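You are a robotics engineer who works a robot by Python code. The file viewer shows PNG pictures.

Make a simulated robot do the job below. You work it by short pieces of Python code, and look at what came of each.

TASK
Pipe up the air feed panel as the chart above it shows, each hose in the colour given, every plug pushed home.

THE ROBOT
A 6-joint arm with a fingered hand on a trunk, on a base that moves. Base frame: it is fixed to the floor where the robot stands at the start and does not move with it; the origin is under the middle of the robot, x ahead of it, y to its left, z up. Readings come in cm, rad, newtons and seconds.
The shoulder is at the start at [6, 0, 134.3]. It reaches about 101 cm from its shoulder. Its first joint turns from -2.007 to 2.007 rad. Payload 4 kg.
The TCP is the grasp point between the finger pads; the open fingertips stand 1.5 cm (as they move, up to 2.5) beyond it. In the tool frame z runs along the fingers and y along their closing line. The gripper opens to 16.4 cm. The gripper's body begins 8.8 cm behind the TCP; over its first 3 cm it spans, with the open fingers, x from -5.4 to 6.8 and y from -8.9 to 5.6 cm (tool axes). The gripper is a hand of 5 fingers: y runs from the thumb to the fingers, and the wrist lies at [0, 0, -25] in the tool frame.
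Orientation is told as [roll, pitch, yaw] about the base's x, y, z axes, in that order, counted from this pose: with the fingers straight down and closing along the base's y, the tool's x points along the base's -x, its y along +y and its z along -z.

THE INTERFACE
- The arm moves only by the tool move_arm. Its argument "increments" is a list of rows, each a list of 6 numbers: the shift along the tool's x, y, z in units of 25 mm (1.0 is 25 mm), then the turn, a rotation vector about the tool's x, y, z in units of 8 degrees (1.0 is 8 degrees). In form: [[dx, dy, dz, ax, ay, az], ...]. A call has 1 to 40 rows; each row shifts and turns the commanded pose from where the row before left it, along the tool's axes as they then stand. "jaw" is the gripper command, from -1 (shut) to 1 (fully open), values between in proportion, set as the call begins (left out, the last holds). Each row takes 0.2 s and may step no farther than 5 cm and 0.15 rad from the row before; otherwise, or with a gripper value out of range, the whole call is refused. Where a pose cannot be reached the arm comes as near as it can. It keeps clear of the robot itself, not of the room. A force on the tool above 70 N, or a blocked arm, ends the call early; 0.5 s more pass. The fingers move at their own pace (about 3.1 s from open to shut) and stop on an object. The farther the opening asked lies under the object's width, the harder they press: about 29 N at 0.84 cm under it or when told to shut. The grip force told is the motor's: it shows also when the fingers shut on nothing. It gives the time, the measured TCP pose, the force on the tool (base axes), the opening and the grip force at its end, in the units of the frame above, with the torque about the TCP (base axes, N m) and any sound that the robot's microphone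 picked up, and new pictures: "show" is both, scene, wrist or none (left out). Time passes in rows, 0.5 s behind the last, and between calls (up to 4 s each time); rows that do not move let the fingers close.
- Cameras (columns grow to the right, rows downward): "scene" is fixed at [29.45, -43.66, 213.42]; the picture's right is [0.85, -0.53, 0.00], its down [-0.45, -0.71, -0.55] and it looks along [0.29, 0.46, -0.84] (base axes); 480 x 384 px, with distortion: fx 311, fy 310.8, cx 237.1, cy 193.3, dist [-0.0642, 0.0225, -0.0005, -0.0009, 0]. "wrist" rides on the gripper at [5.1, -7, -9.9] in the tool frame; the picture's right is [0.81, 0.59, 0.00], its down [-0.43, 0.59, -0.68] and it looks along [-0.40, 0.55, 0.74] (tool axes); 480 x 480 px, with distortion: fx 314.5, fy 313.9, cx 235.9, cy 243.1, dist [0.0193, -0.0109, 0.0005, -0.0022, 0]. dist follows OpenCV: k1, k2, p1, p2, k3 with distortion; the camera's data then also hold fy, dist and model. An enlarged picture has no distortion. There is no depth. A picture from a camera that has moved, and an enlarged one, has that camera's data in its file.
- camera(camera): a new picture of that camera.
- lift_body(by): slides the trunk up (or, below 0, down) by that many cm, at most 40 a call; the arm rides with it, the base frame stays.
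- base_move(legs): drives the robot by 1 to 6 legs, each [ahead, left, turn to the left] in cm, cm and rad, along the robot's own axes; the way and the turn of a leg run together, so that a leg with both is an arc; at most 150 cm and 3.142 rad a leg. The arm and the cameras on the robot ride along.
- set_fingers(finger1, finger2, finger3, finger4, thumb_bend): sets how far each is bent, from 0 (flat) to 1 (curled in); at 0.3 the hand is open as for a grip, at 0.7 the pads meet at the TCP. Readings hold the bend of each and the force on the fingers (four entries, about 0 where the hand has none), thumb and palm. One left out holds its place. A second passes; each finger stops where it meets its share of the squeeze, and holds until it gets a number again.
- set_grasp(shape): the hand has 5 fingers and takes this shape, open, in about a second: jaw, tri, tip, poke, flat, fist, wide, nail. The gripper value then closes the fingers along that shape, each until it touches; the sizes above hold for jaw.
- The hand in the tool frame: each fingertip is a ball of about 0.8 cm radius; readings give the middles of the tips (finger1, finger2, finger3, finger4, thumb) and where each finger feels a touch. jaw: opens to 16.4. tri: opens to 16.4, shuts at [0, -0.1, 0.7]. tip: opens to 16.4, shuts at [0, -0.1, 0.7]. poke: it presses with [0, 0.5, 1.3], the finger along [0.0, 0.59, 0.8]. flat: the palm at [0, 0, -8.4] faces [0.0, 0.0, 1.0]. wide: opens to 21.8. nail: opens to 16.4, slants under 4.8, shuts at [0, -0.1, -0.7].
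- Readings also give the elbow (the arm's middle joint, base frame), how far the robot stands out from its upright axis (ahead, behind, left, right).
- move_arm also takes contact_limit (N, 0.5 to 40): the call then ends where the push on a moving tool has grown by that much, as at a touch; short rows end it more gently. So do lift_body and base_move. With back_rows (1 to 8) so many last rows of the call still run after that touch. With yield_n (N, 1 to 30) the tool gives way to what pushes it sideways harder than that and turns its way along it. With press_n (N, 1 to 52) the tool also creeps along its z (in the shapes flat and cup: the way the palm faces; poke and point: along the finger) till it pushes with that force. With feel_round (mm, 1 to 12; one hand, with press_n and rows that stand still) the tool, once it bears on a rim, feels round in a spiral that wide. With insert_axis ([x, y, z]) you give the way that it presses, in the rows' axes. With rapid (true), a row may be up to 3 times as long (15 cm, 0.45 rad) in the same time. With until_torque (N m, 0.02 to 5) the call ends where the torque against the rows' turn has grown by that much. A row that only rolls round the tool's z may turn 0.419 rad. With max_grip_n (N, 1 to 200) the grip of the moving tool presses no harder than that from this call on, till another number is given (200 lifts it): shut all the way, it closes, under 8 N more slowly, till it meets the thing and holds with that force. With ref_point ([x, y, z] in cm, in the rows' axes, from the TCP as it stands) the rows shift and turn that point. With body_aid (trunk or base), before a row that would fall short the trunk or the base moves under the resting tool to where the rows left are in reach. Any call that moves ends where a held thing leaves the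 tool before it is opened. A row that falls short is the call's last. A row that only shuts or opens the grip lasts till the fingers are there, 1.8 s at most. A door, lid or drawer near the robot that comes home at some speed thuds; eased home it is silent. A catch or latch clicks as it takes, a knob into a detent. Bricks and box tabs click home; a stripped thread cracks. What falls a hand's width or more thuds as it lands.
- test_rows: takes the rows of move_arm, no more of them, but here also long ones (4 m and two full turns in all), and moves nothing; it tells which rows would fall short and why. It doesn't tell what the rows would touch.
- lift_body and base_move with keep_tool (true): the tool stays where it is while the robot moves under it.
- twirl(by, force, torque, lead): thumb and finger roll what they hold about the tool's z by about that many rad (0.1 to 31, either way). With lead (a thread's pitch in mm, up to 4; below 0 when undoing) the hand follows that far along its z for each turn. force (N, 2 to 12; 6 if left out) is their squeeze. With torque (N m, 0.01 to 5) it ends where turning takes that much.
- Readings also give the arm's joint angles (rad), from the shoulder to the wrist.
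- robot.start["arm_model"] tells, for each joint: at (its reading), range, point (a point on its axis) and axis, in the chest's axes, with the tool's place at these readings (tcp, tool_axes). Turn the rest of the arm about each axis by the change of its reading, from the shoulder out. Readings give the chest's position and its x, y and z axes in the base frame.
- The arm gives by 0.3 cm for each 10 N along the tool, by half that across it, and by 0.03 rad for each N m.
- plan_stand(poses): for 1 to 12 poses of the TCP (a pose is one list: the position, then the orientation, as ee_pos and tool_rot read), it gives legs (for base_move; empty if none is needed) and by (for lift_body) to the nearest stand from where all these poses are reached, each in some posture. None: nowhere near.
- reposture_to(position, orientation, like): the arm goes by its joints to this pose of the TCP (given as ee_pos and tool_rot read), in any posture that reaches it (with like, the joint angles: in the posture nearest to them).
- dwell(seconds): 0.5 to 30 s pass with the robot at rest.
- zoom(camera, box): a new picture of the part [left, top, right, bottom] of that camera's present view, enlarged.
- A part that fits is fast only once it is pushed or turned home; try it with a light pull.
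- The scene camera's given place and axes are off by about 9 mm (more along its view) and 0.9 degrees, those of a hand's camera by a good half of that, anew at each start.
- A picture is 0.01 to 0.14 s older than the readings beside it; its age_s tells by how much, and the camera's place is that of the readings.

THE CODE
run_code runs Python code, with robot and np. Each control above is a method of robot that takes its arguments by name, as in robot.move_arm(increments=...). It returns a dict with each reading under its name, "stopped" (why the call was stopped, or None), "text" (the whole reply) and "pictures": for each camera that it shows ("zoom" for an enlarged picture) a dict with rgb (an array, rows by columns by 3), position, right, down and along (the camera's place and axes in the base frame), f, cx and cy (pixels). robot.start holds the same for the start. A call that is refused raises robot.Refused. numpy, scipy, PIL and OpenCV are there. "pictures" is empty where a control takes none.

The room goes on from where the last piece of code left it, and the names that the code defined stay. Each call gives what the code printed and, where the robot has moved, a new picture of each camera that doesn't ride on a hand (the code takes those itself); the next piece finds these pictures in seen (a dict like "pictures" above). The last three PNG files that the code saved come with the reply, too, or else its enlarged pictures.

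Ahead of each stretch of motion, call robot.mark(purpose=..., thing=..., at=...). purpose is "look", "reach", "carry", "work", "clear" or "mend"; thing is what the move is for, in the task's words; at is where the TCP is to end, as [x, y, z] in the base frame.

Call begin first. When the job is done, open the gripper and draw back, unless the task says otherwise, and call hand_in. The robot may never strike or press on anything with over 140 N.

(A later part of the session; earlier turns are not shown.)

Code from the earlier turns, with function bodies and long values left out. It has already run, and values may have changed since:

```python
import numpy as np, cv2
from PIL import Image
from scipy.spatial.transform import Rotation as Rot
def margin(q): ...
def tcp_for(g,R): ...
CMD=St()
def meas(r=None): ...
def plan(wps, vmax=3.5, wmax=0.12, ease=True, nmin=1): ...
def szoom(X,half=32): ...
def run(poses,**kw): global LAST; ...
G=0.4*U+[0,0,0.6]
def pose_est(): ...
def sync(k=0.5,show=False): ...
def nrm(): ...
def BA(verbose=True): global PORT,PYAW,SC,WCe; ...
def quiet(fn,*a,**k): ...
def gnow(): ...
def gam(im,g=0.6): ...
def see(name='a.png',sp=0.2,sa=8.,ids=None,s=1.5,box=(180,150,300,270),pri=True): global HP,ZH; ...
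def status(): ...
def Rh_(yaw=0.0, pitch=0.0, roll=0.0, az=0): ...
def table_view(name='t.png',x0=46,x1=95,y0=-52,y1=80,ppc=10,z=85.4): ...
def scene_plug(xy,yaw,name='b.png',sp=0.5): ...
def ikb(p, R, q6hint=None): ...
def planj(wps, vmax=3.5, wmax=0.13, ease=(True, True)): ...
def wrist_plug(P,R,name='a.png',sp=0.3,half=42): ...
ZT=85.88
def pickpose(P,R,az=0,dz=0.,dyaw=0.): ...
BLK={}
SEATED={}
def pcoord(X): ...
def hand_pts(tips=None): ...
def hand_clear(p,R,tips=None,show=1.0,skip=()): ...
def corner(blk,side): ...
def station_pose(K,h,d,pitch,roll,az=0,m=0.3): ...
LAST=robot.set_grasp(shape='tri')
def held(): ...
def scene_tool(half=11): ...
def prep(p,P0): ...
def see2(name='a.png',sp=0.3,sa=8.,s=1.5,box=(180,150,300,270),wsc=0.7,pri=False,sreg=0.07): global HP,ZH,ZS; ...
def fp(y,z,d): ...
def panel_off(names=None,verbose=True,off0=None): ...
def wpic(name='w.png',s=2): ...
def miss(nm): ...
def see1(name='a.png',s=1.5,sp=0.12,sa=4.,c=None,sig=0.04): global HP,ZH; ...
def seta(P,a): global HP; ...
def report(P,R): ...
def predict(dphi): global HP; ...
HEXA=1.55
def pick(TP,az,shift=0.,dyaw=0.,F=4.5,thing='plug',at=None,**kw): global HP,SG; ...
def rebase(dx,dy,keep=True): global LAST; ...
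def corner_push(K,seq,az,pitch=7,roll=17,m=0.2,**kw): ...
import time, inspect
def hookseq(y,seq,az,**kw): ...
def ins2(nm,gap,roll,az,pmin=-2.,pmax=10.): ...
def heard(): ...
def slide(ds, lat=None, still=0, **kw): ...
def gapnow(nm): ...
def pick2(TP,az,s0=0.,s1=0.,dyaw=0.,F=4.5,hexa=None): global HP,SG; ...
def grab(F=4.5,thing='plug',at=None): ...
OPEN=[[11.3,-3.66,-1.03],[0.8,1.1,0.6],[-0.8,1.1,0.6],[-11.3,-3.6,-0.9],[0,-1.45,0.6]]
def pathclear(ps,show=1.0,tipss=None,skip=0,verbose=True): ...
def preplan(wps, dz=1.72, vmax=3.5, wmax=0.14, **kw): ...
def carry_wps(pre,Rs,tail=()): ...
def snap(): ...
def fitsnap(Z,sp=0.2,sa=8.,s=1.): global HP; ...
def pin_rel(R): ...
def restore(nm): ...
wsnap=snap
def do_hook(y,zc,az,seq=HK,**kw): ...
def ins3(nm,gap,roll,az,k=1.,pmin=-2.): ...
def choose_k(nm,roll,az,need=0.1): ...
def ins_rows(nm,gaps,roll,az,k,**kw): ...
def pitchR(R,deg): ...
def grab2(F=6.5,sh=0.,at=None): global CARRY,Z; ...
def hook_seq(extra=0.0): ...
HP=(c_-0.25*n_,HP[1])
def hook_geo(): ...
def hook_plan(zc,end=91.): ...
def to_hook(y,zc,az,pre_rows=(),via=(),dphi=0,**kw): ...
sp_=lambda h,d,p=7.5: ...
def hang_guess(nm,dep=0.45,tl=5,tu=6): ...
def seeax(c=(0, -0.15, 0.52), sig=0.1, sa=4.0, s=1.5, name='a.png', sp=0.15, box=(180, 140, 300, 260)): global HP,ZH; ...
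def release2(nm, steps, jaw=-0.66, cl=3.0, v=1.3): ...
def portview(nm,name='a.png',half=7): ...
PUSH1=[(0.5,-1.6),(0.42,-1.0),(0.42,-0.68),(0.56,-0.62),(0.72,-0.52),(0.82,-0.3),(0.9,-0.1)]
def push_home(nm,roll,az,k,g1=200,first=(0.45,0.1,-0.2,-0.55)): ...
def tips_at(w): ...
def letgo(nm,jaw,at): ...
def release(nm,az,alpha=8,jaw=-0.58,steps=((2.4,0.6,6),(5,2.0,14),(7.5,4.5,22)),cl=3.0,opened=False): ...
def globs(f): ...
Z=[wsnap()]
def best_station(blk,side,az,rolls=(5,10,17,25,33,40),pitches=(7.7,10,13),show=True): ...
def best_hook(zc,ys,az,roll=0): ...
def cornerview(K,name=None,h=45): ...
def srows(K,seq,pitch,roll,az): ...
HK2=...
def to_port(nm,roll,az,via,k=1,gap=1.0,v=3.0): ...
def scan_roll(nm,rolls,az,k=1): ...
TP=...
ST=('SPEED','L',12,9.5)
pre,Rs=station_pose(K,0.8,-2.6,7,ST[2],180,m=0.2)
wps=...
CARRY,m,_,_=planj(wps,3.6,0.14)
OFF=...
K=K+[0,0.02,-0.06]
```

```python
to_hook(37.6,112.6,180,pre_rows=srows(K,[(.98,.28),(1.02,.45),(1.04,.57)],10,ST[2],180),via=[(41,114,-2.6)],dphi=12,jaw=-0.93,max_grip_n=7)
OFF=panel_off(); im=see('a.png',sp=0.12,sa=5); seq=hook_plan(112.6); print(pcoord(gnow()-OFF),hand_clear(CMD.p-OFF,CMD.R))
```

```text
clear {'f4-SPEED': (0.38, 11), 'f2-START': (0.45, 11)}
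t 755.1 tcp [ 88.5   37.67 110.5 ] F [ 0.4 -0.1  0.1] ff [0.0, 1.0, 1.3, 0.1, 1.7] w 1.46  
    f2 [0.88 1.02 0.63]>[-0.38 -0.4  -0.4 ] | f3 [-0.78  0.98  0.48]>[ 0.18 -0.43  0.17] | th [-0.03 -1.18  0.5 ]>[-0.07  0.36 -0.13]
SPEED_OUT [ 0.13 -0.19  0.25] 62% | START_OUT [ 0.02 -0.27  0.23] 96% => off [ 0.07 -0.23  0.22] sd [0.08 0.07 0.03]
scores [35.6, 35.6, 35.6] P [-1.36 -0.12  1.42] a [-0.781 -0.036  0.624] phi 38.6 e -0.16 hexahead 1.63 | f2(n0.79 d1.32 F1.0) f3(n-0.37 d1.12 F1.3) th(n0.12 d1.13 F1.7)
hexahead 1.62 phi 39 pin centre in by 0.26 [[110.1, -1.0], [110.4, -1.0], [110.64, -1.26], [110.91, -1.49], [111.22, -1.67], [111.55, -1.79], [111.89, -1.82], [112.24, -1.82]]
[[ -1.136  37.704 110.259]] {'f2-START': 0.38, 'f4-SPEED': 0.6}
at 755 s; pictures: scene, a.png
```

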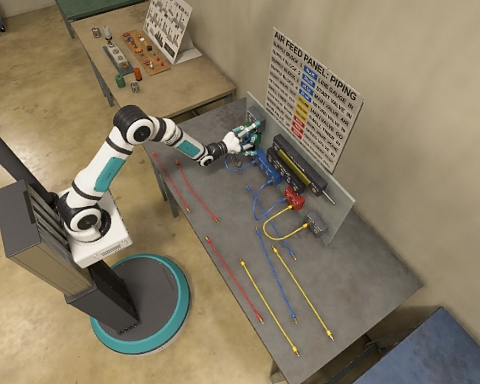

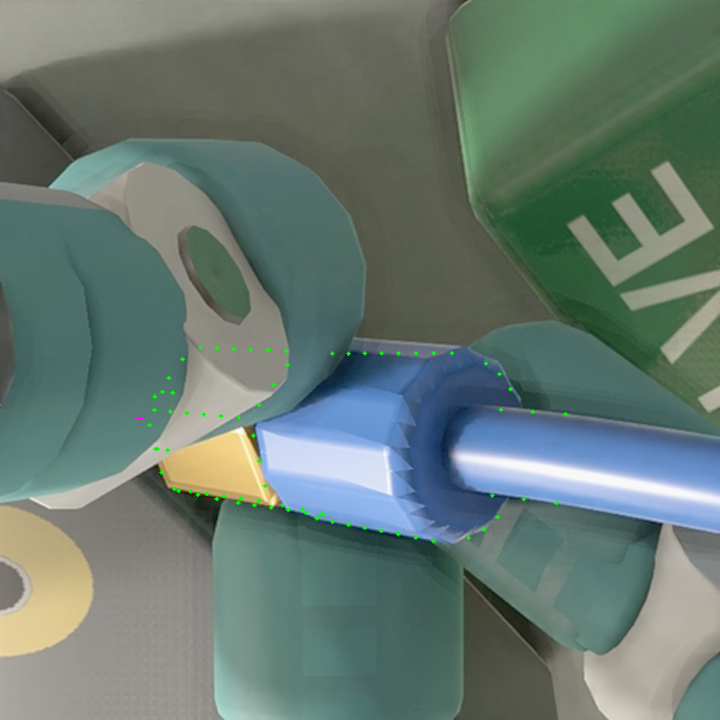

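```python
do_hook(37.7,112.6,180,HK2,jaw=-1,max_grip_n=7.5)
seta((0,-0.15,1.85),(-0.0,0.03,1)); im=seeax(s=1.2,sa=6)
```

```text
t 757.1 tcp [ 87.84  37.64 112.43] F [-0.5  1.1 -0.9] ff [0.0, 2.7, 2.1, 0.0, 3.1] w 1.36  
    f2 [0.64 1.01 0.5 ]>[-0.2  -0.42 -0.12] | f3 [-0.7   0.9   0.53]>[ 0.27 -0.45 -0.22] | th [ 0.   -1.13  0.53]>[-0.12  0.36 -0.02]
scores [25.0, 24.6, 24.5] P [ 0.02 -0.12  1.44] a [-0.025  0.073  0.997] phi 88.6 e 0.05 hexahead 0.91 | f2(n0.60 d1.34 F2.7) f3(n-0.74 d1.31 F2.1) th(n-0.04 d0.94 F3.1)
at 757 s; pictures: scene, a.png
```

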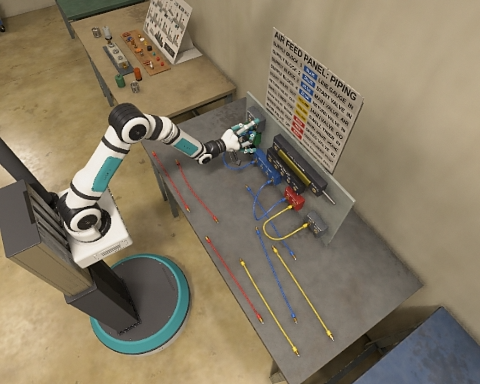

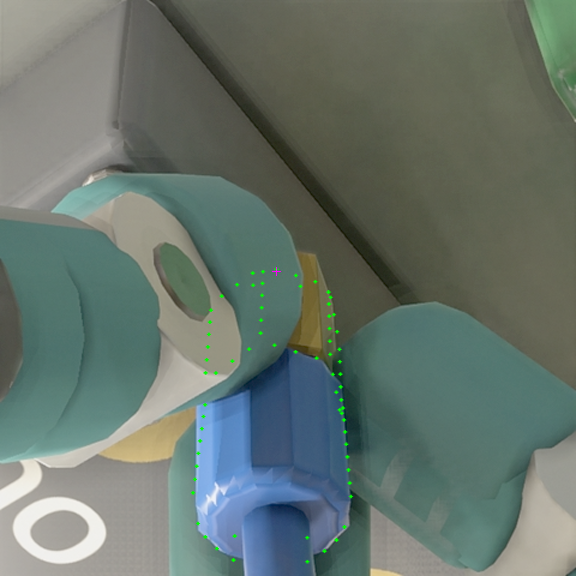

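```python
import inspect
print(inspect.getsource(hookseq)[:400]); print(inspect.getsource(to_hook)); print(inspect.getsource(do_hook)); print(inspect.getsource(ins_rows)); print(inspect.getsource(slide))
robot.mark(purpose='work',thing='blue hose plug: straighten in the fingers',at=list(map(float,CMD.p)))
hookseq(37.8,[(112.2,-1.8,.5)]*2,180,max_grip_n=16)
im=seeax()
```

```text
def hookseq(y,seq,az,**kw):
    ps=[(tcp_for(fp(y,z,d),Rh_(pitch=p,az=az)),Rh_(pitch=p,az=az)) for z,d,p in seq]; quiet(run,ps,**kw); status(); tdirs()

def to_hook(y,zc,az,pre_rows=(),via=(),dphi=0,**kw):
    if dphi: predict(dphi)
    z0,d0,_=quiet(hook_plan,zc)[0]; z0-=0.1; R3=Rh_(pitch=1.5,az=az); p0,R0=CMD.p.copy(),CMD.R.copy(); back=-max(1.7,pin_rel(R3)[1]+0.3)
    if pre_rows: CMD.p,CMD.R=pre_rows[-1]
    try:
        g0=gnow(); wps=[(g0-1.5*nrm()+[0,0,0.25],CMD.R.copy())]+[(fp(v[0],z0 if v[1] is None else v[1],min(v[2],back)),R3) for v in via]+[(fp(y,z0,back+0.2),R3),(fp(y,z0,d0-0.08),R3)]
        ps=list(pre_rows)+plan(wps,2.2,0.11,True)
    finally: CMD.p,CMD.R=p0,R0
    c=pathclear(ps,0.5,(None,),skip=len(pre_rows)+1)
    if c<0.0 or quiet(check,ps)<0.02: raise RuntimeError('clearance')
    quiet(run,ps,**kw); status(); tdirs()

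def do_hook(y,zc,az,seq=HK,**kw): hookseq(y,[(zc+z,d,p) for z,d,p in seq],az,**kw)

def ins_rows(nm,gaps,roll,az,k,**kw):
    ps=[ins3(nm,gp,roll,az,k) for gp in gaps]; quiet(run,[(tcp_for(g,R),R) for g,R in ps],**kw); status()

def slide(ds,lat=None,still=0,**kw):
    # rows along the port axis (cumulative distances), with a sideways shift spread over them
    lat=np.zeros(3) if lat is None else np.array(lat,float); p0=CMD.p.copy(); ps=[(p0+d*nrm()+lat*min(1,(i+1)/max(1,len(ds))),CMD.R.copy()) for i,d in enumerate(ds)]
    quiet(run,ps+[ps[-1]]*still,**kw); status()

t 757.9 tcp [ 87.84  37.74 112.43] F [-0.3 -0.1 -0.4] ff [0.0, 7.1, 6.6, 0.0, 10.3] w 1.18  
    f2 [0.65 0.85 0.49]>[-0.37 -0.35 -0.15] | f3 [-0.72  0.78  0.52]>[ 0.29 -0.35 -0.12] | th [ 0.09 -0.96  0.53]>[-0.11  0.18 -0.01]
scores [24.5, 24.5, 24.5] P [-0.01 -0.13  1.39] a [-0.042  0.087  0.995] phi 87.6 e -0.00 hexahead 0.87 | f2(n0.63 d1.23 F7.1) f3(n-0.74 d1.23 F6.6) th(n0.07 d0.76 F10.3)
at 758 s; pictures: scene, a.png
```

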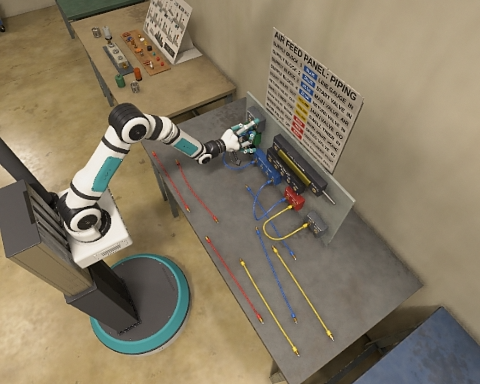

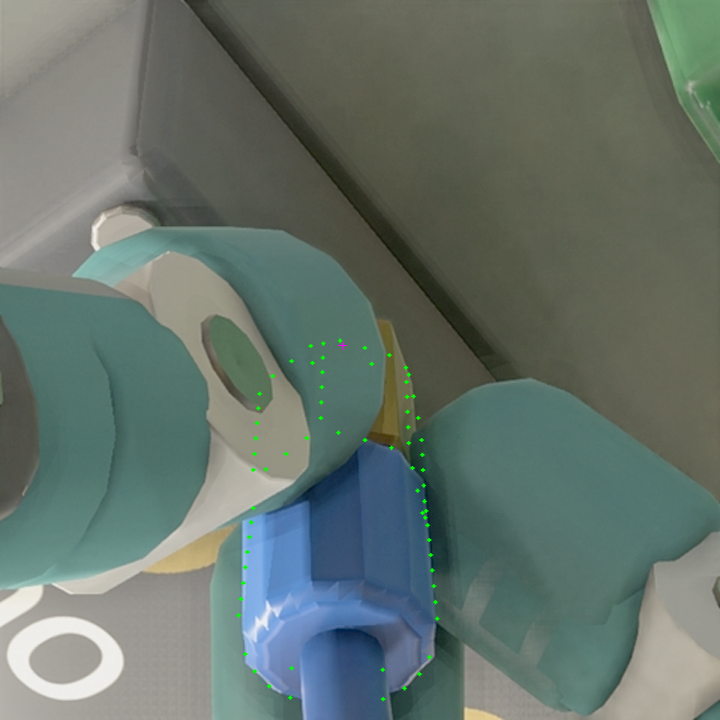

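```python
seta([-0.02,-0.13,1.55],[-0.03,0.06,1])
NM,ROLL='GAUGE',-38
scan_roll(NM,(-50,-38,-25),180)
g,R=ins3(NM,1.0,ROLL,180,1)
to_port(NM,ROLL,180,[(fp(37.7,111.6,-3.4),None),(g-2.5*nrm()+[0,-1.0,4.5],'end')])
OFF=panel_off(); im=see2(sp=.15,sa=3); miss(NM)
```

```text
-50 [ -18.   73.   85.   22.  -70. -149.] {}
-38 [ -18.   72.   85.   23.  -70. -137.] {'f4-START': 0.56}
-25 [ -18.   71.   86.   23.  -69. -124.] {'f4-START': 0.08, 'f1-TABLE': 0.72}
clear {'f1-plug S1': (0.4, 6)}
t 761.0 tcp [86.64 44.9  93.65] F [-0.8 -0.1 -0.7] ff [0.0, 5.4, 5.2, 0.0, 8.1] w 1.11  
    f2 [0.65 0.85 0.49]>[-0.35 -0.29  0.04] | f3 [-0.59  0.91  0.49]>[ 0.13 -0.39 -0.02] | th [ 0.09 -0.96  0.53]>[-0.09  0.28 -0.02]
START_IN [-0.05 -0.15  0.18] 100% | GAUGE [-0.15 -0.21  0.21] 54% => off [-0.02 -0.14  0.2 ] sd [0.09 0.06 0.06]
scores [31.9, 31.9] sreg [ 0.01 -0.08] P [-0.13 -0.32  1.74] a [-0.043 -0.096  0.994] phi 87.5 e -0.14 hexahead 1.25 | f2(n0.73 d1.27 F5.4) f3(n-0.51 d1.21 F5.2) th(n0.17 d0.78 F8.1)
pin end: gap 0.69 left -0.30 up 0.28 | tilt left -6.6 up 6.1
at 761 s; pictures: scene, a.png
```

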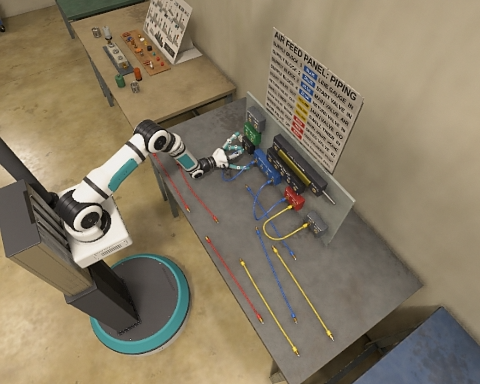

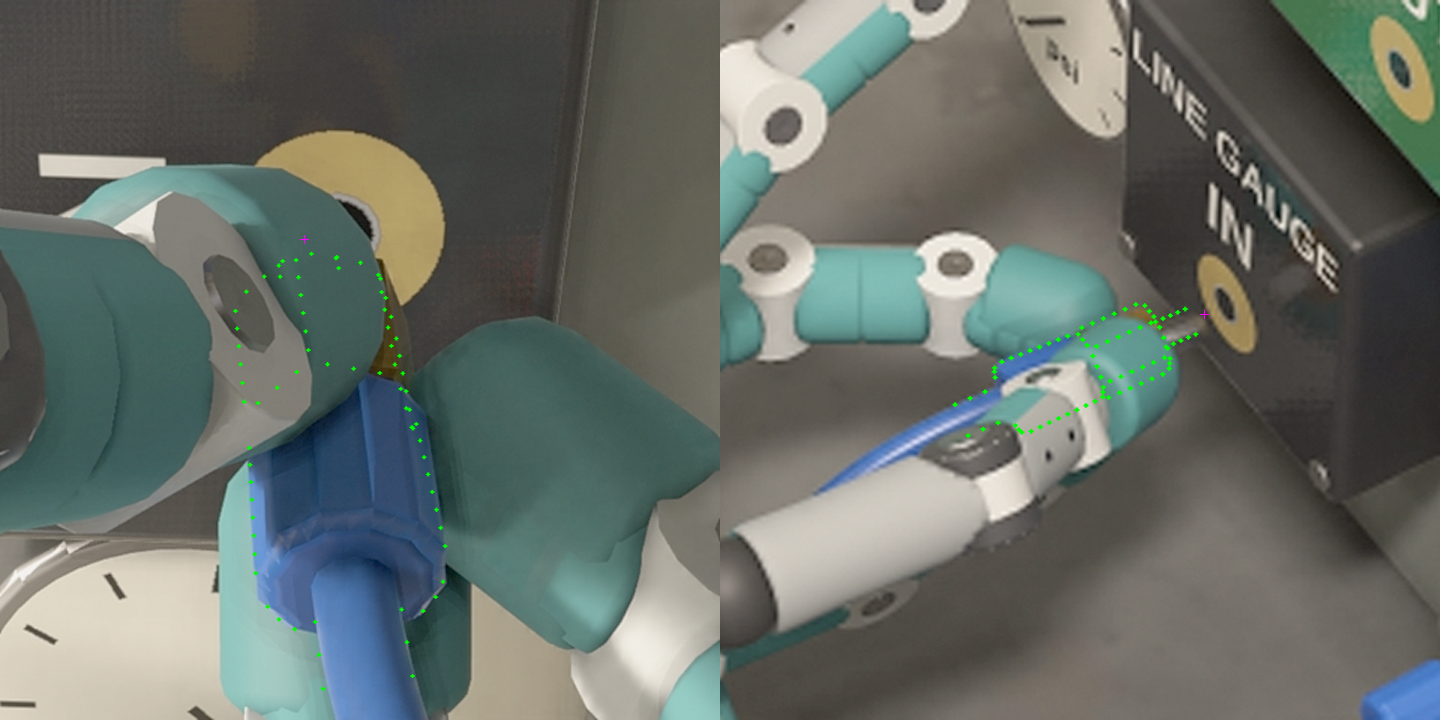

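```python
ims=[]
for i in range(2):
    im=see2(sp=.1,sa=4,name=None); miss(NM)
Image.fromarray(im).save('a.png')
z=szoom(PORT[NM]-2*nrm(),5); Image.fromarray(gam(cv2.resize(z['rgb'],None,fx=2,fy=2,interpolation=cv2.INTER_CUBIC),.7)).save('b.png')
wpic()
```

```text
scores [32.9, 32.9] sreg [ 0.   -0.07] P [-0.14 -0.3   1.75] a [-0.043 -0.096  0.994] phi 87.5 e -0.15 hexahead 1.27 | f2(n0.74 d1.26 F5.4) f3(n-0.50 d1.20 F5.2) th(n0.18 d0.79 F8.1)
pin end: gap 0.68 left -0.28 up 0.28 | tilt left -6.6 up 6.1
scores [33.0, 32.9] sreg [ 0.   -0.07] P [-0.14 -0.31  1.75] a [-0.042 -0.098  0.994] phi 87.6 e -0.15 hexahead 1.27 | f2(n0.74 d1.26 F5.4) f3(n-0.50 d1.20 F5.2) th(n0.18 d0.79 F8.1)
pin end: gap 0.68 left -0.29 up 0.28 | tilt left -6.7 up 6.1
at 761 s; pictures: a.png, b.png, w.png
```

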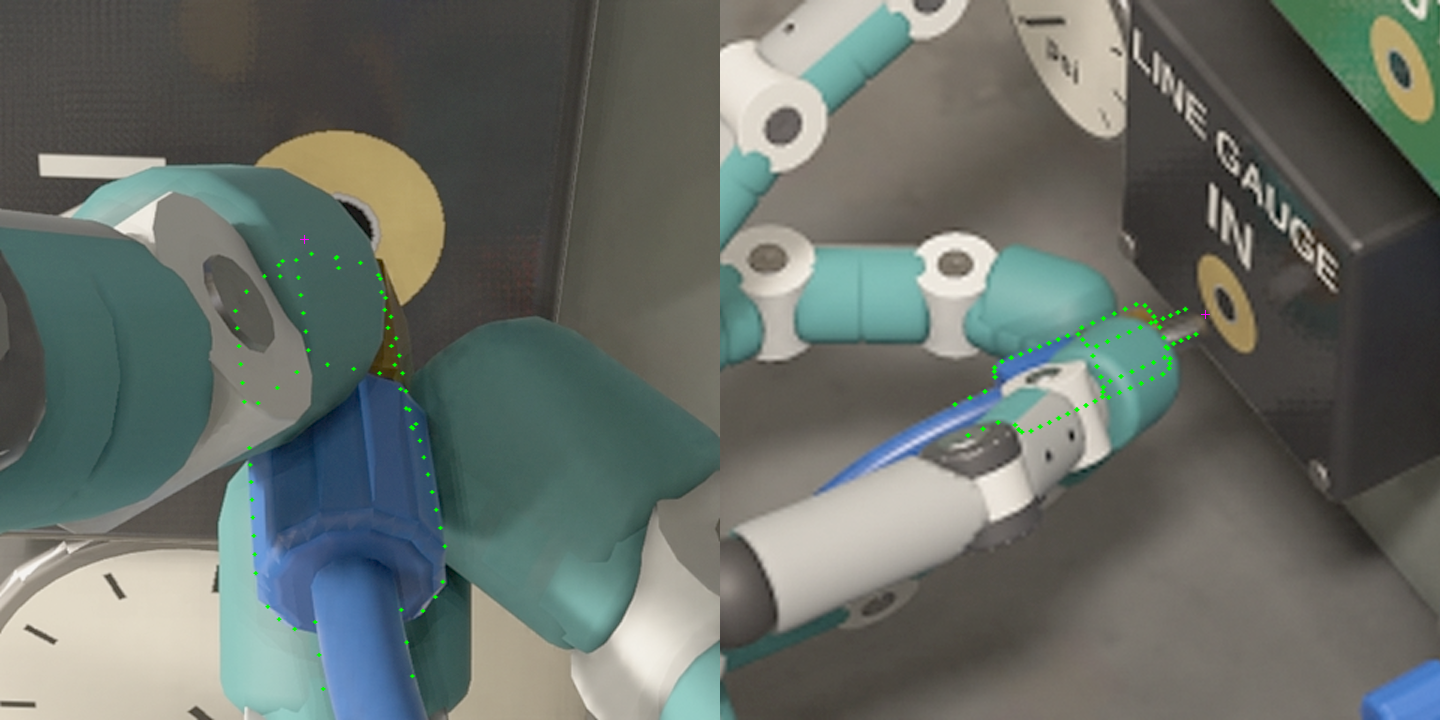

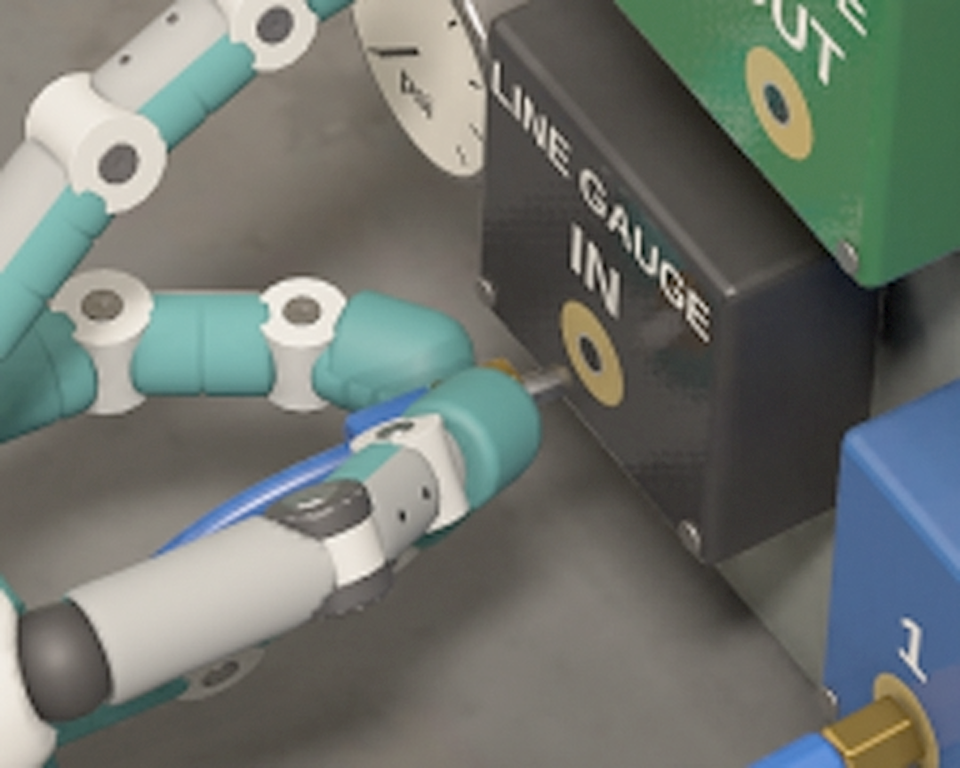

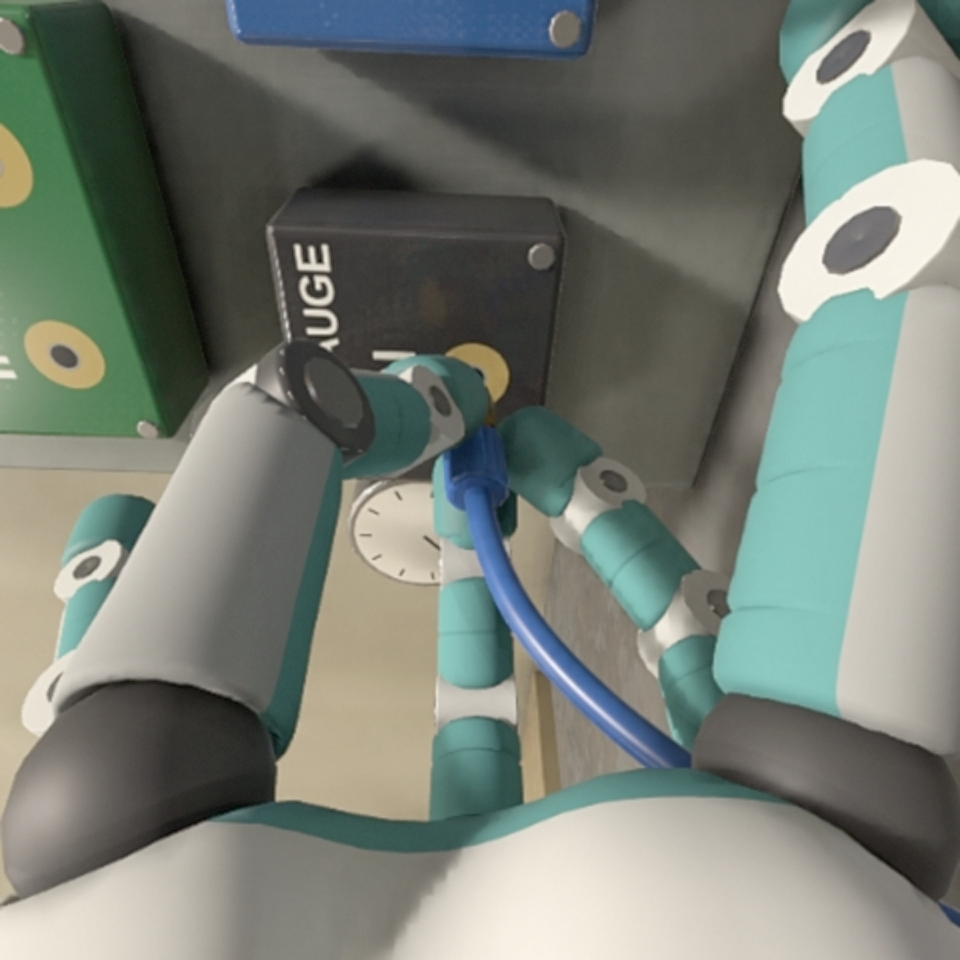

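```python
scan_roll(NM,(-44,-38),180)
g,R=ins3(NM,0.35,ROLL,180,1); ps=plan([(g,R)],1.0,0.06,False); pathclear(ps,0.8,(None,))
quiet(run,ps); status(); sync(0.5); OFF=panel_off(); im=see2(sp=.1,sa=3); miss(NM)
```

```text
-44 [ -16.   67.   90.   14.  -63. -139.] {}
-38 [ -15.   67.   90.   13.  -63. -133.] {'f4-START': 0.22}
clear {}
t 762.1 tcp [86.95 44.87 93.61] F [ 0.4 -0.8 -0.5] ff [0.0, 5.4, 5.4, 0.1, 8.1] w 1.1  
GAUGE [-0.04 -0.08  0.17] 50% => off [-0.05 -0.09  0.18] sd [0.17 0.14 0.08]
scores [29.9, 29.9] sreg [-0.03 -0.03] P [-0.05 -0.27  1.74] a [-0.015 -0.083  0.996] phi 89.1 e -0.09 hexahead 1.24 | f2(n0.68 d1.22 F5.4) f3(n-0.56 d1.21 F5.4) th(n0.12 d0.79 F8.1)
pin end: gap 0.35 left -0.03 up -0.13 | tilt left -0.2 up -1.7
at 762 s; pictures: scene, a.png
```

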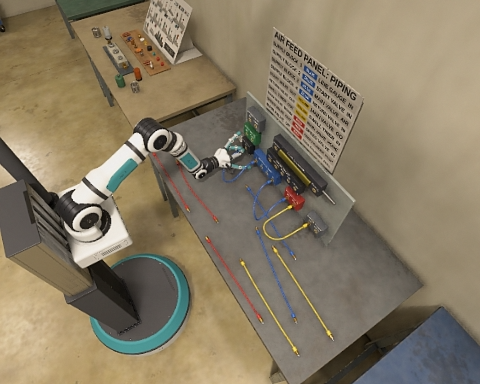

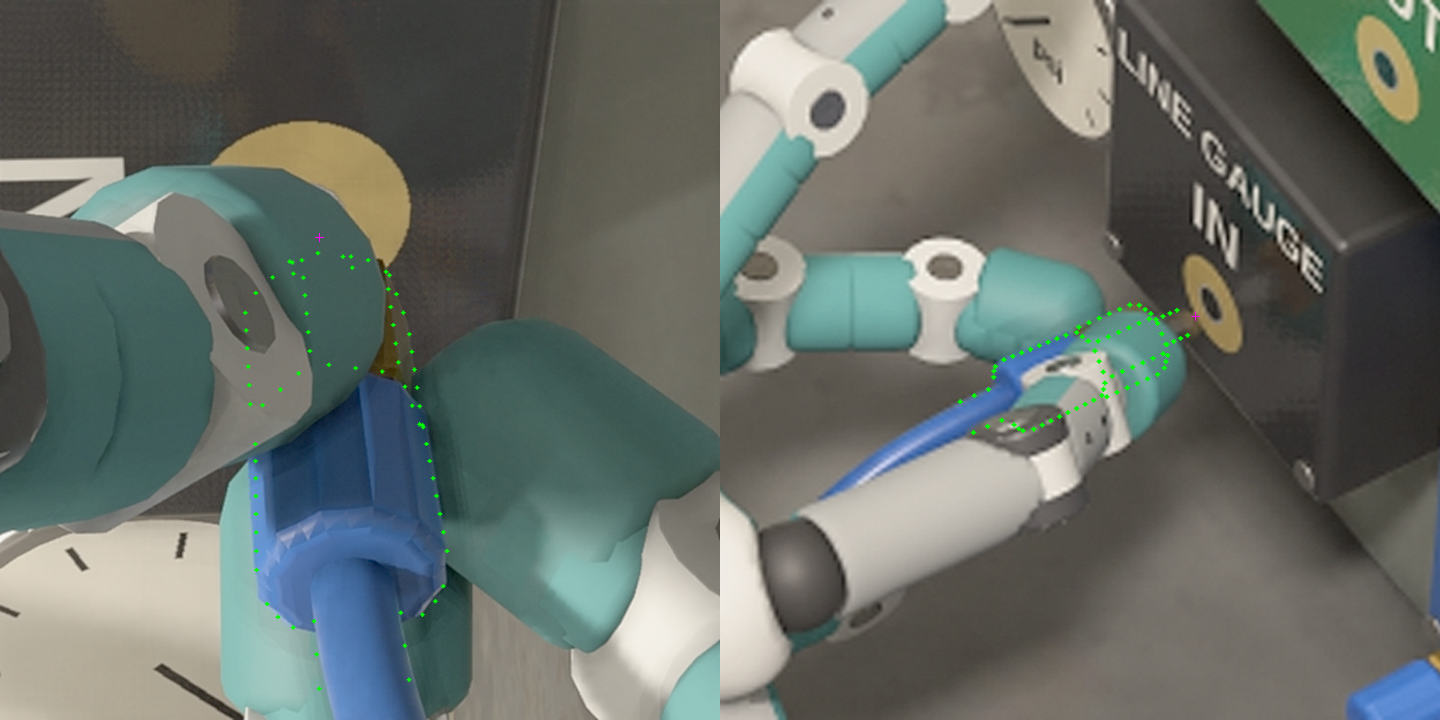

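```python
seta([-0.1,-0.29,1.74],[-0.03,-0.09,1]); OFF=np.array([-0.03,-0.12,0.19]); miss(NM)
ok=push_home(NM,ROLL,180,1,first=(0.3,0.05,-0.2,-0.55)); print(ok); portview(NM)
```

```text
pin end: gap 0.36 left 0.02 up -0.08 | tilt left -0.0 up -0.8
t 763.3 tcp [87.86 44.91 93.61] F [-2.9  0.4 -0.5] ff [0.0, 15.1, 15.0, 0.1, 22.7] w 1.12  
t 764.4 tcp [88.91 44.92 93.61] F [-10.2   0.5  -2.6] ff [0.1, 17.6, 17.6, 0.1, 26.8] w 1.19  ['heard: snap']
t 764.7 tcp [89.11 44.93 93.61] F [-14.9  -0.9  -1.7] ff [0.0, 17.8, 17.6, 0.0, 28.3] w 1.19  
t 765.3 tcp [88.2  44.91 93.61] F [ 1.8 -0.3 -3.6] ff [0.0, 17.2, 15.9, 0.1, 24.9] w 1.18  
t 765.8 tcp [88.08 44.91 93.61] F [ 6.   0.4 -4. ] ff [0.1, 16.9, 15.5, 0.0, 23.3] w 1.14  
gap at the pull -0.77
True
at 766 s; pictures: scene, a.png
```

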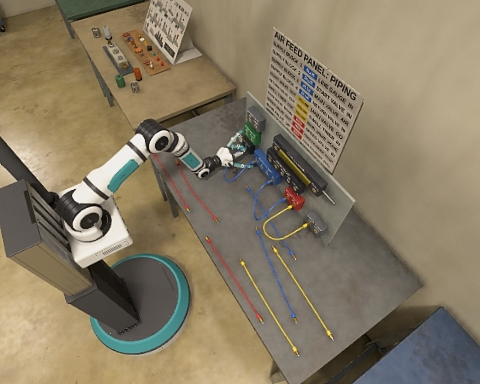

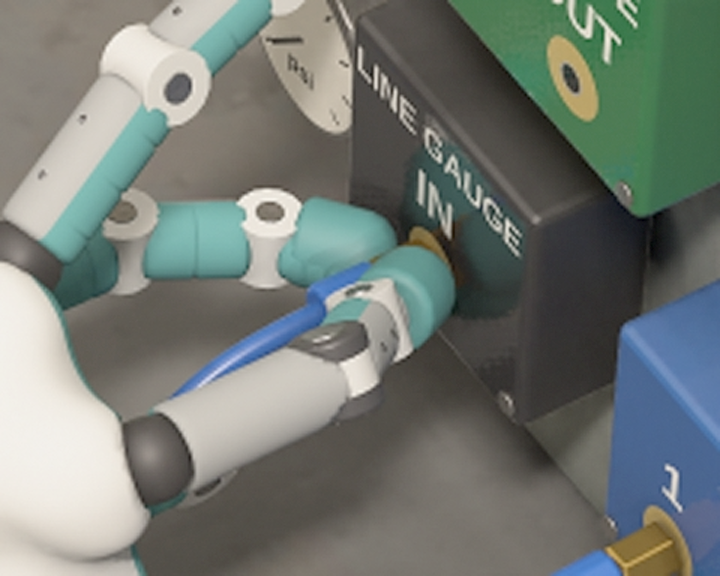

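```python
Tt=np.array(LAST['fingertips']); print(Tt)
print([pcoord(CMD.p-OFF+CMD.R@t)[0].round(2) for t in Tt]); print(BLK)
print(hand_clear(CMD.p-OFF,CMD.R,None,1.5)); print(hand_clear(CMD.p-OFF+0.18*nrm(),CMD.R,tips_at(8.2*0.42),1.5))
table_view()
```

```text
[[ 8.96 -2.94  0.55]
 [ 0.58  0.86  0.58]
 [-0.5   1.01  0.45]
 [-8.93 -2.86  0.53]
 [-0.09 -0.77  0.45]]
[array([-1.45, 37.22, 88.14]), array([-1.51, 45.39, 92.39]), array([-1.62, 46.16, 93.16]), array([ -0.94,  48.35, 102.15]), array([-1.47, 44.51, 93.93])]
{'SPEED': (0.0, 35.6, 45.3, 112.6, 119.5), 'CYL': (0.0, -4.5, 25.4, 112.6, 119.5), 'START': (0.0, 37.6, 47.35, 102.11999999999999, 109.02), 'MAIN': (0.0, 4.68, 28.3, 102.11999999999999, 109.02), 'SUPPLY': (0.0, 19.2, 37.8, 91.64, 98.54), 'RETURN': (0.0, 2.62, 12.42, 91.64, 98.54), 'DWELL': (0.0, -12.9, -3.1, 91.64, 98.54), 'GAUGE': (0.0, 41.4, 48.6, 91.72, 98.56), 'DIAL': (-0.3, 48.5, 54.2, 92.5, 98.5), 'BARREL': (-1.6, 0.3, 20.8, 112.9, 116.1), 'PLATE': (2.95, -17, 50.8, 85, 125), 'TABLE': (-43, -80, 100, 80, 85.05)}
{'f4-START': 0.55, 'th-GAUGE': 0.65, 'f2-GAUGE': 0.69, 'f3-GAUGE': 0.8}
{'th-GAUGE': 0.17, 'f3-GAUGE': 0.45, 'f3-DIAL': 0.5, 'f2-GAUGE': 0.75, 'f1-TABLE': 1.0}
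at 766 s; pictures: t.png
```

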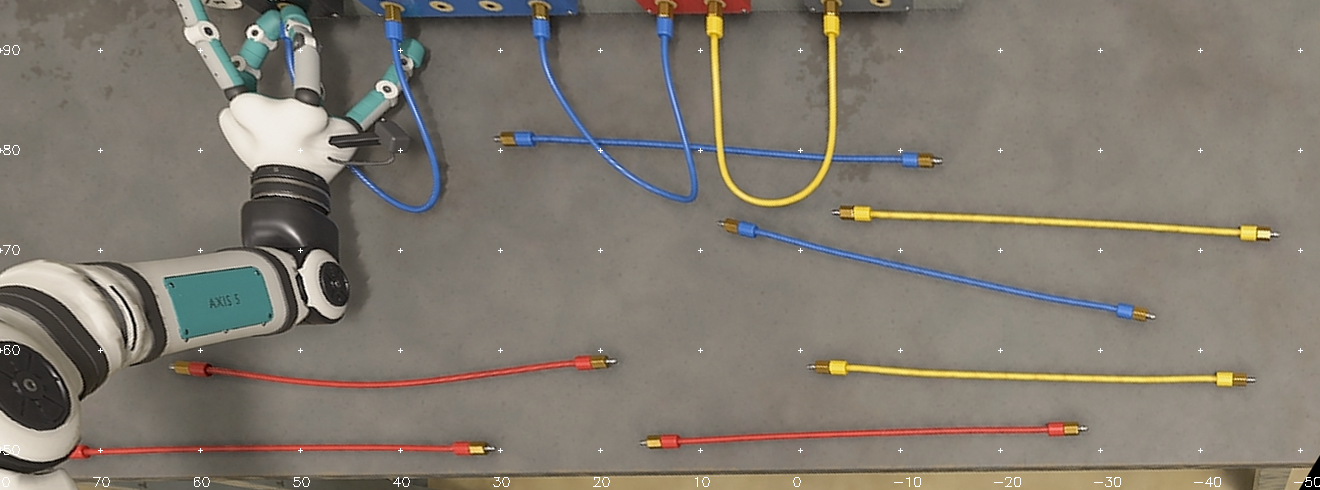

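```python
release(NM,180,alpha=12,jaw=-0.62); wpic(); table_view()
```

```text
t 766.9 tcp [88.26 44.92 93.61] F [ 0.7 -0.  -0.7] ff [0.0, 0.1, 0.0, 0.1, 0.1] w 3.13  
u [-0.01  0.44  0.9 ]
clear {'th-GAUGE': (0.23, 0), 'f2-plug GAUGE': (0.31, 1), 'f3-DIAL': (0.51, 1), 'f3-GAUGE': (0.52, 0)}
t 771.2 tcp [ 83.74  48.18 100.58] F [-0.4 -0.1  0.5] ff [0.1, 0.0, 0.1, 0.0, 0.0] w 3.12
at 771 s; pictures: scene, w.png, t.png
```

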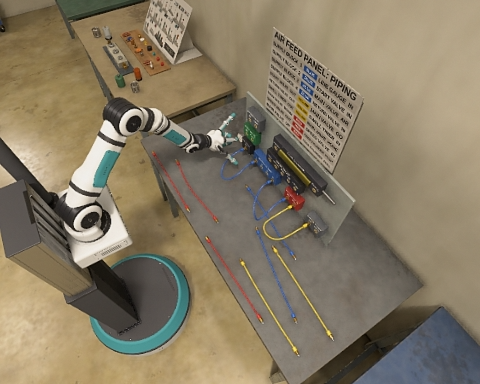

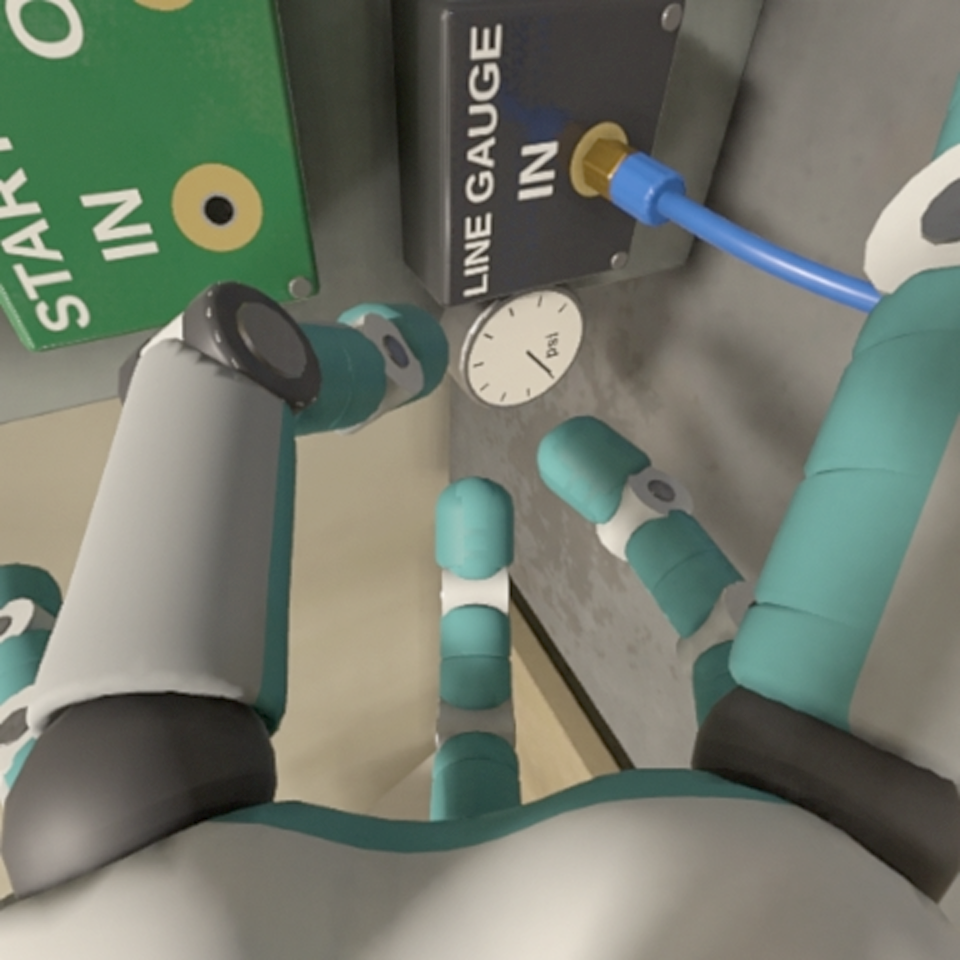

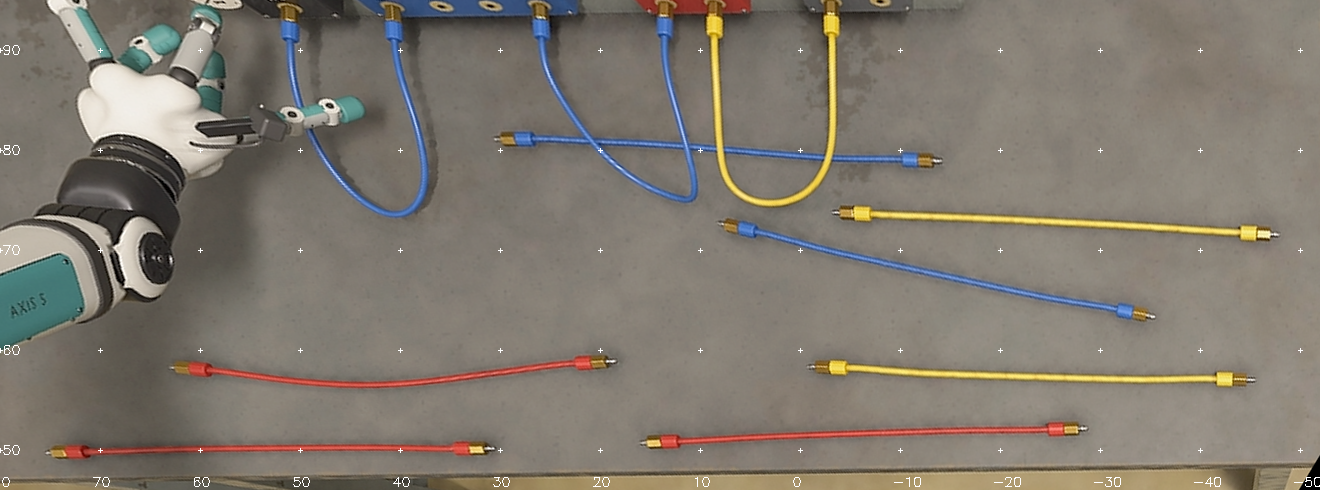

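```python
print(LAST['robot x, y, heading'],LAST['chest position'],HEXA,ZT)
TP=scene_plug((63.5,-34.5),-100)
HPs=HP; HP=(np.array([-0.05,-0.2,1.8]),Rot.from_euler('y',-90,degrees=True).as_matrix())
K=corner('SPEED','L')+OFF
poses={'pick':pickpose(*TP,180,0),'pickhi':pickpose(*TP,180,9),'st':station_pose(K,0.9,-0.1,8,12,180,0.2),'pre':station_pose(K,0.8,-2.6,7,12,180,0.2),'hook':(fp(37.6,110.2,-0.8),Rh_(pitch=1.5,az=180)),'hookb':(fp(37.6,110.2,-3),Rh_(pitch=1.5,az=180)),'S2':ins3('S2',1,-62,180,1),'SI':ins3('START_IN',1,0,180,1),'SIb':ins3('START_IN',6,0,180,1)}
for dx in (0,4):
  for dy in (0,-6,-9,-12,-15):
    o=[]
    for k,(g,R) in poses.items():
        q,e=ikb(tcp_for(g,R)-[dx,dy,0],R); o.append('%s %.0f'%(k,np.degrees(margin(q)) if e<0.02 else -99))
    print(dx,dy,o)
scan_roll('S2',(-70,-62,-55,-45,-38),180)
```

```text
[6.43, 29.33, 0.001] [6.43, 29.51, 121.7] 1.55 85.88
scene plug [ 63.44 -34.72  85.73] yaw -101.4 score 53.3
0 0 ['pick -99', 'pickhi -99', 'st 43', 'pre 39', 'hook 23', 'hookb 21', 'S2 7', 'SI 14', 'SIb 9']
0 -6 ['pick -99', 'pickhi -99', 'st 42', 'pre 39', 'hook 24', 'hookb 21', 'S2 8', 'SI 16', 'SIb 10']
0 -9 ['pick 13', 'pickhi 9', 'st 40', 'pre 39', 'hook 24', 'hookb 22', 'S2 8', 'SI 17', 'SIb 11']
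0 -12 ['pick 20', 'pickhi 15', 'st 36', 'pre 38', 'hook 24', 'hookb 22', 'S2 9', 'SI 18', 'SIb 12']
0 -15 ['pick 25', 'pickhi 19', 'st 32', 'pre 35', 'hook 25', 'hookb 23', 'S2 10', 'SI 18', 'SIb 13']
4 0 ['pick -99', 'pickhi -99', 'st 39', 'pre 34', 'hook 19', 'hookb 16', 'S2 2', 'SI 10', 'SIb 4']
4 -6 ['pick 15', 'pickhi 10', 'st 39', 'pre 36', 'hook 19', 'hookb 17', 'S2 2', 'SI 11', 'SIb 6']
4 -9 ['pick 22', 'pickhi 16', 'st 38', 'pre 35', 'hook 20', 'hookb 18', 'S2 3', 'SI 12', 'SIb 7']
4 -12 ['pick 26', 'pickhi 20', 'st 38', 'pre 35', 'hook 20', 'hookb 18', 'S2 4', 'SI 13', 'SIb 8']
4 -15 ['pick 30', 'pickhi 23', 'st 35', 'pre 34', 'hook 21', 'hookb 19', 'S2 4', 'SI 14', 'SIb 9']
-70 [  -1.   69.   92.    0.  -71. -160.] {'f1-plug S4': -0.48}
-62 [  -1.   69.   92.    1.  -71. -152.] {'f3-plug S1': 0.56, 'f1-plug S4': 0.69}
-55 [  -1.   69.   92.    1.  -71. -145.] {'f3-plug S1': 0.02}
-45 [  -1.   69.   92.    1.  -71. -135.] {'f3-plug S1': -0.77}
-38 [  -1.   69.   92.    1.  -71. -128.] {'f3-plug S1': -0.99, 'f1-TABLE': 0.72}
at 771 s; pictures: b.png
```

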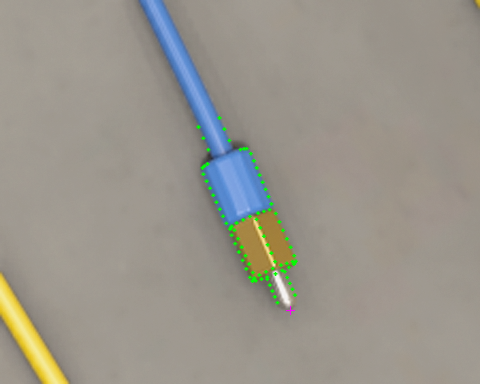

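```python
HP=HPs
B,N=hand_pts(None); X=CMD.p+B[:,:3]@CMD.R.T; i=np.argmin(X[:,2]-B[:,3]); print('lowest',N[i],X[i].round(1),B[i,3]); i=np.argmax(X[:,0]+B[:,3]); print('foremost',N[i],X[i].round(1),B[i,3])
```

```text
lowest f10 [80.3 38.2 94.8] 0.82
foremost f40 [ 87.4  52.4 111.1] 0.82
at 771 s; pictures: none, as the robot has not moved
```

```python
COL='blue'; g,R=pickpose(*TP,180,2.5)
robot.mark(purpose='reach',thing='blue hose plug',at=list(map(float,g)))
def drive(dx,dy):
    # the arm rides along
    global LAST
    R0_=CMD.R.copy(); h0=LAST['robot x, y, heading'][2]; LAST=robot.base_move(legs=[[dx,dy,0]]); print(LAST['stopped'],LAST['robot x, y, heading'],LAST['ee_pos'],LAST['chest position'])
    pm,p2,p3=pose_est(); CMD.p=(pm+p2)/2; CMD.R=Rot.from_matrix([Rot.from_euler('z',LAST['robot x, y, heading'][2]-h0).as_matrix()@R0_,meas()[1]]).mean().as_matrix()
drive(0,-13)
ps,m,_,_=planj([(np.array([76,22,104.]),0.15),(np.array([66,-15,101.]),0.7),(g+[0,2,5],0.97),(g,R)],4,0.14); pathclear(ps,2,(OPEN,))
B,N=hand_pts(OPEN); print([ (lambda X:(X[np.argmin(X[:,2])].round(0).tolist()))(p+B[:,:3]@R_.T) for p,R_ in ps[::3]])
```

```text
None [6.32, 16.57, 0.002] [83.74, 35.48, 100.61] [6.32, 16.69, 121.83]
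rows 25 margin 20 end q [ 44.  70.  49.  -0.  61. -32.] table 6.3 2.4 face 2.0 99.0
clear {}
[[80.0, 25.0, 95.0], [72.0, 18.0, 97.0], [66.0, 12.0, 97.0], [61.0, 6.0, 97.0], [58.0, 1.0, 98.0], [58.0, -4.0, 98.0], [59.0, -11.0, 99.0], [63.0, -30.0, 95.0], [65.0, -33.0, 88.0]]
at 773 s; pictures: scene
```

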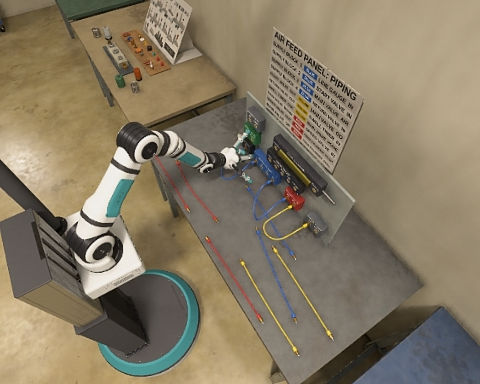

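```python
quiet(run,ps,jaw=-0.66); status(); sync(0.6); TP=wrist_plug(*TP); print(np.array(LAST['fingertips']))
Y3=scene_plug((57,-44.5),-92,name=None)
g,R=pickpose(*TP,180,0); p=tcp_for(g,R)
for t in ([-11.3,-3.6,-0.9],[-8.93,-2.86,0.53],[11.3,-3.6,-0.9],[8.96,-2.94,0.55],[0,-3.6,0.6]): print((p+R@np.array(t)).round(2))
wpic()
```

```text
t 780.0 tcp [ 63.94 -33.24  89.  ] F [-0.2  0.6 -0.1] ff [0.1, 0.0, 0.0, 0.1, 0.0] w 2.74  
wrist plug [ 63.14 -34.67  85.77] d [-0.3   0.05  0.04] yaw -101.8 score 32.5 meas-cmd [ 0.06 -0.04  0.06]
[[ 11.3   -3.67  -1.12]
 [  1.29   1.67   0.69]
 [ -1.31   1.71   0.67]
 [-11.29  -3.71  -1.13]
 [ -0.03  -2.09   0.78]]
scene plug [ 56.99 -44.67  85.8 ] yaw -92.5 score 48.9
[ 57.82 -43.52  87.4 ]
[ 59.03 -41.35  85.97]
[ 62.44 -21.39  87.4 ]
[ 62.61 -23.82  85.95]
[ 60.13 -32.46  85.9 ]
at 780 s; pictures: scene, a.png, w.png
```

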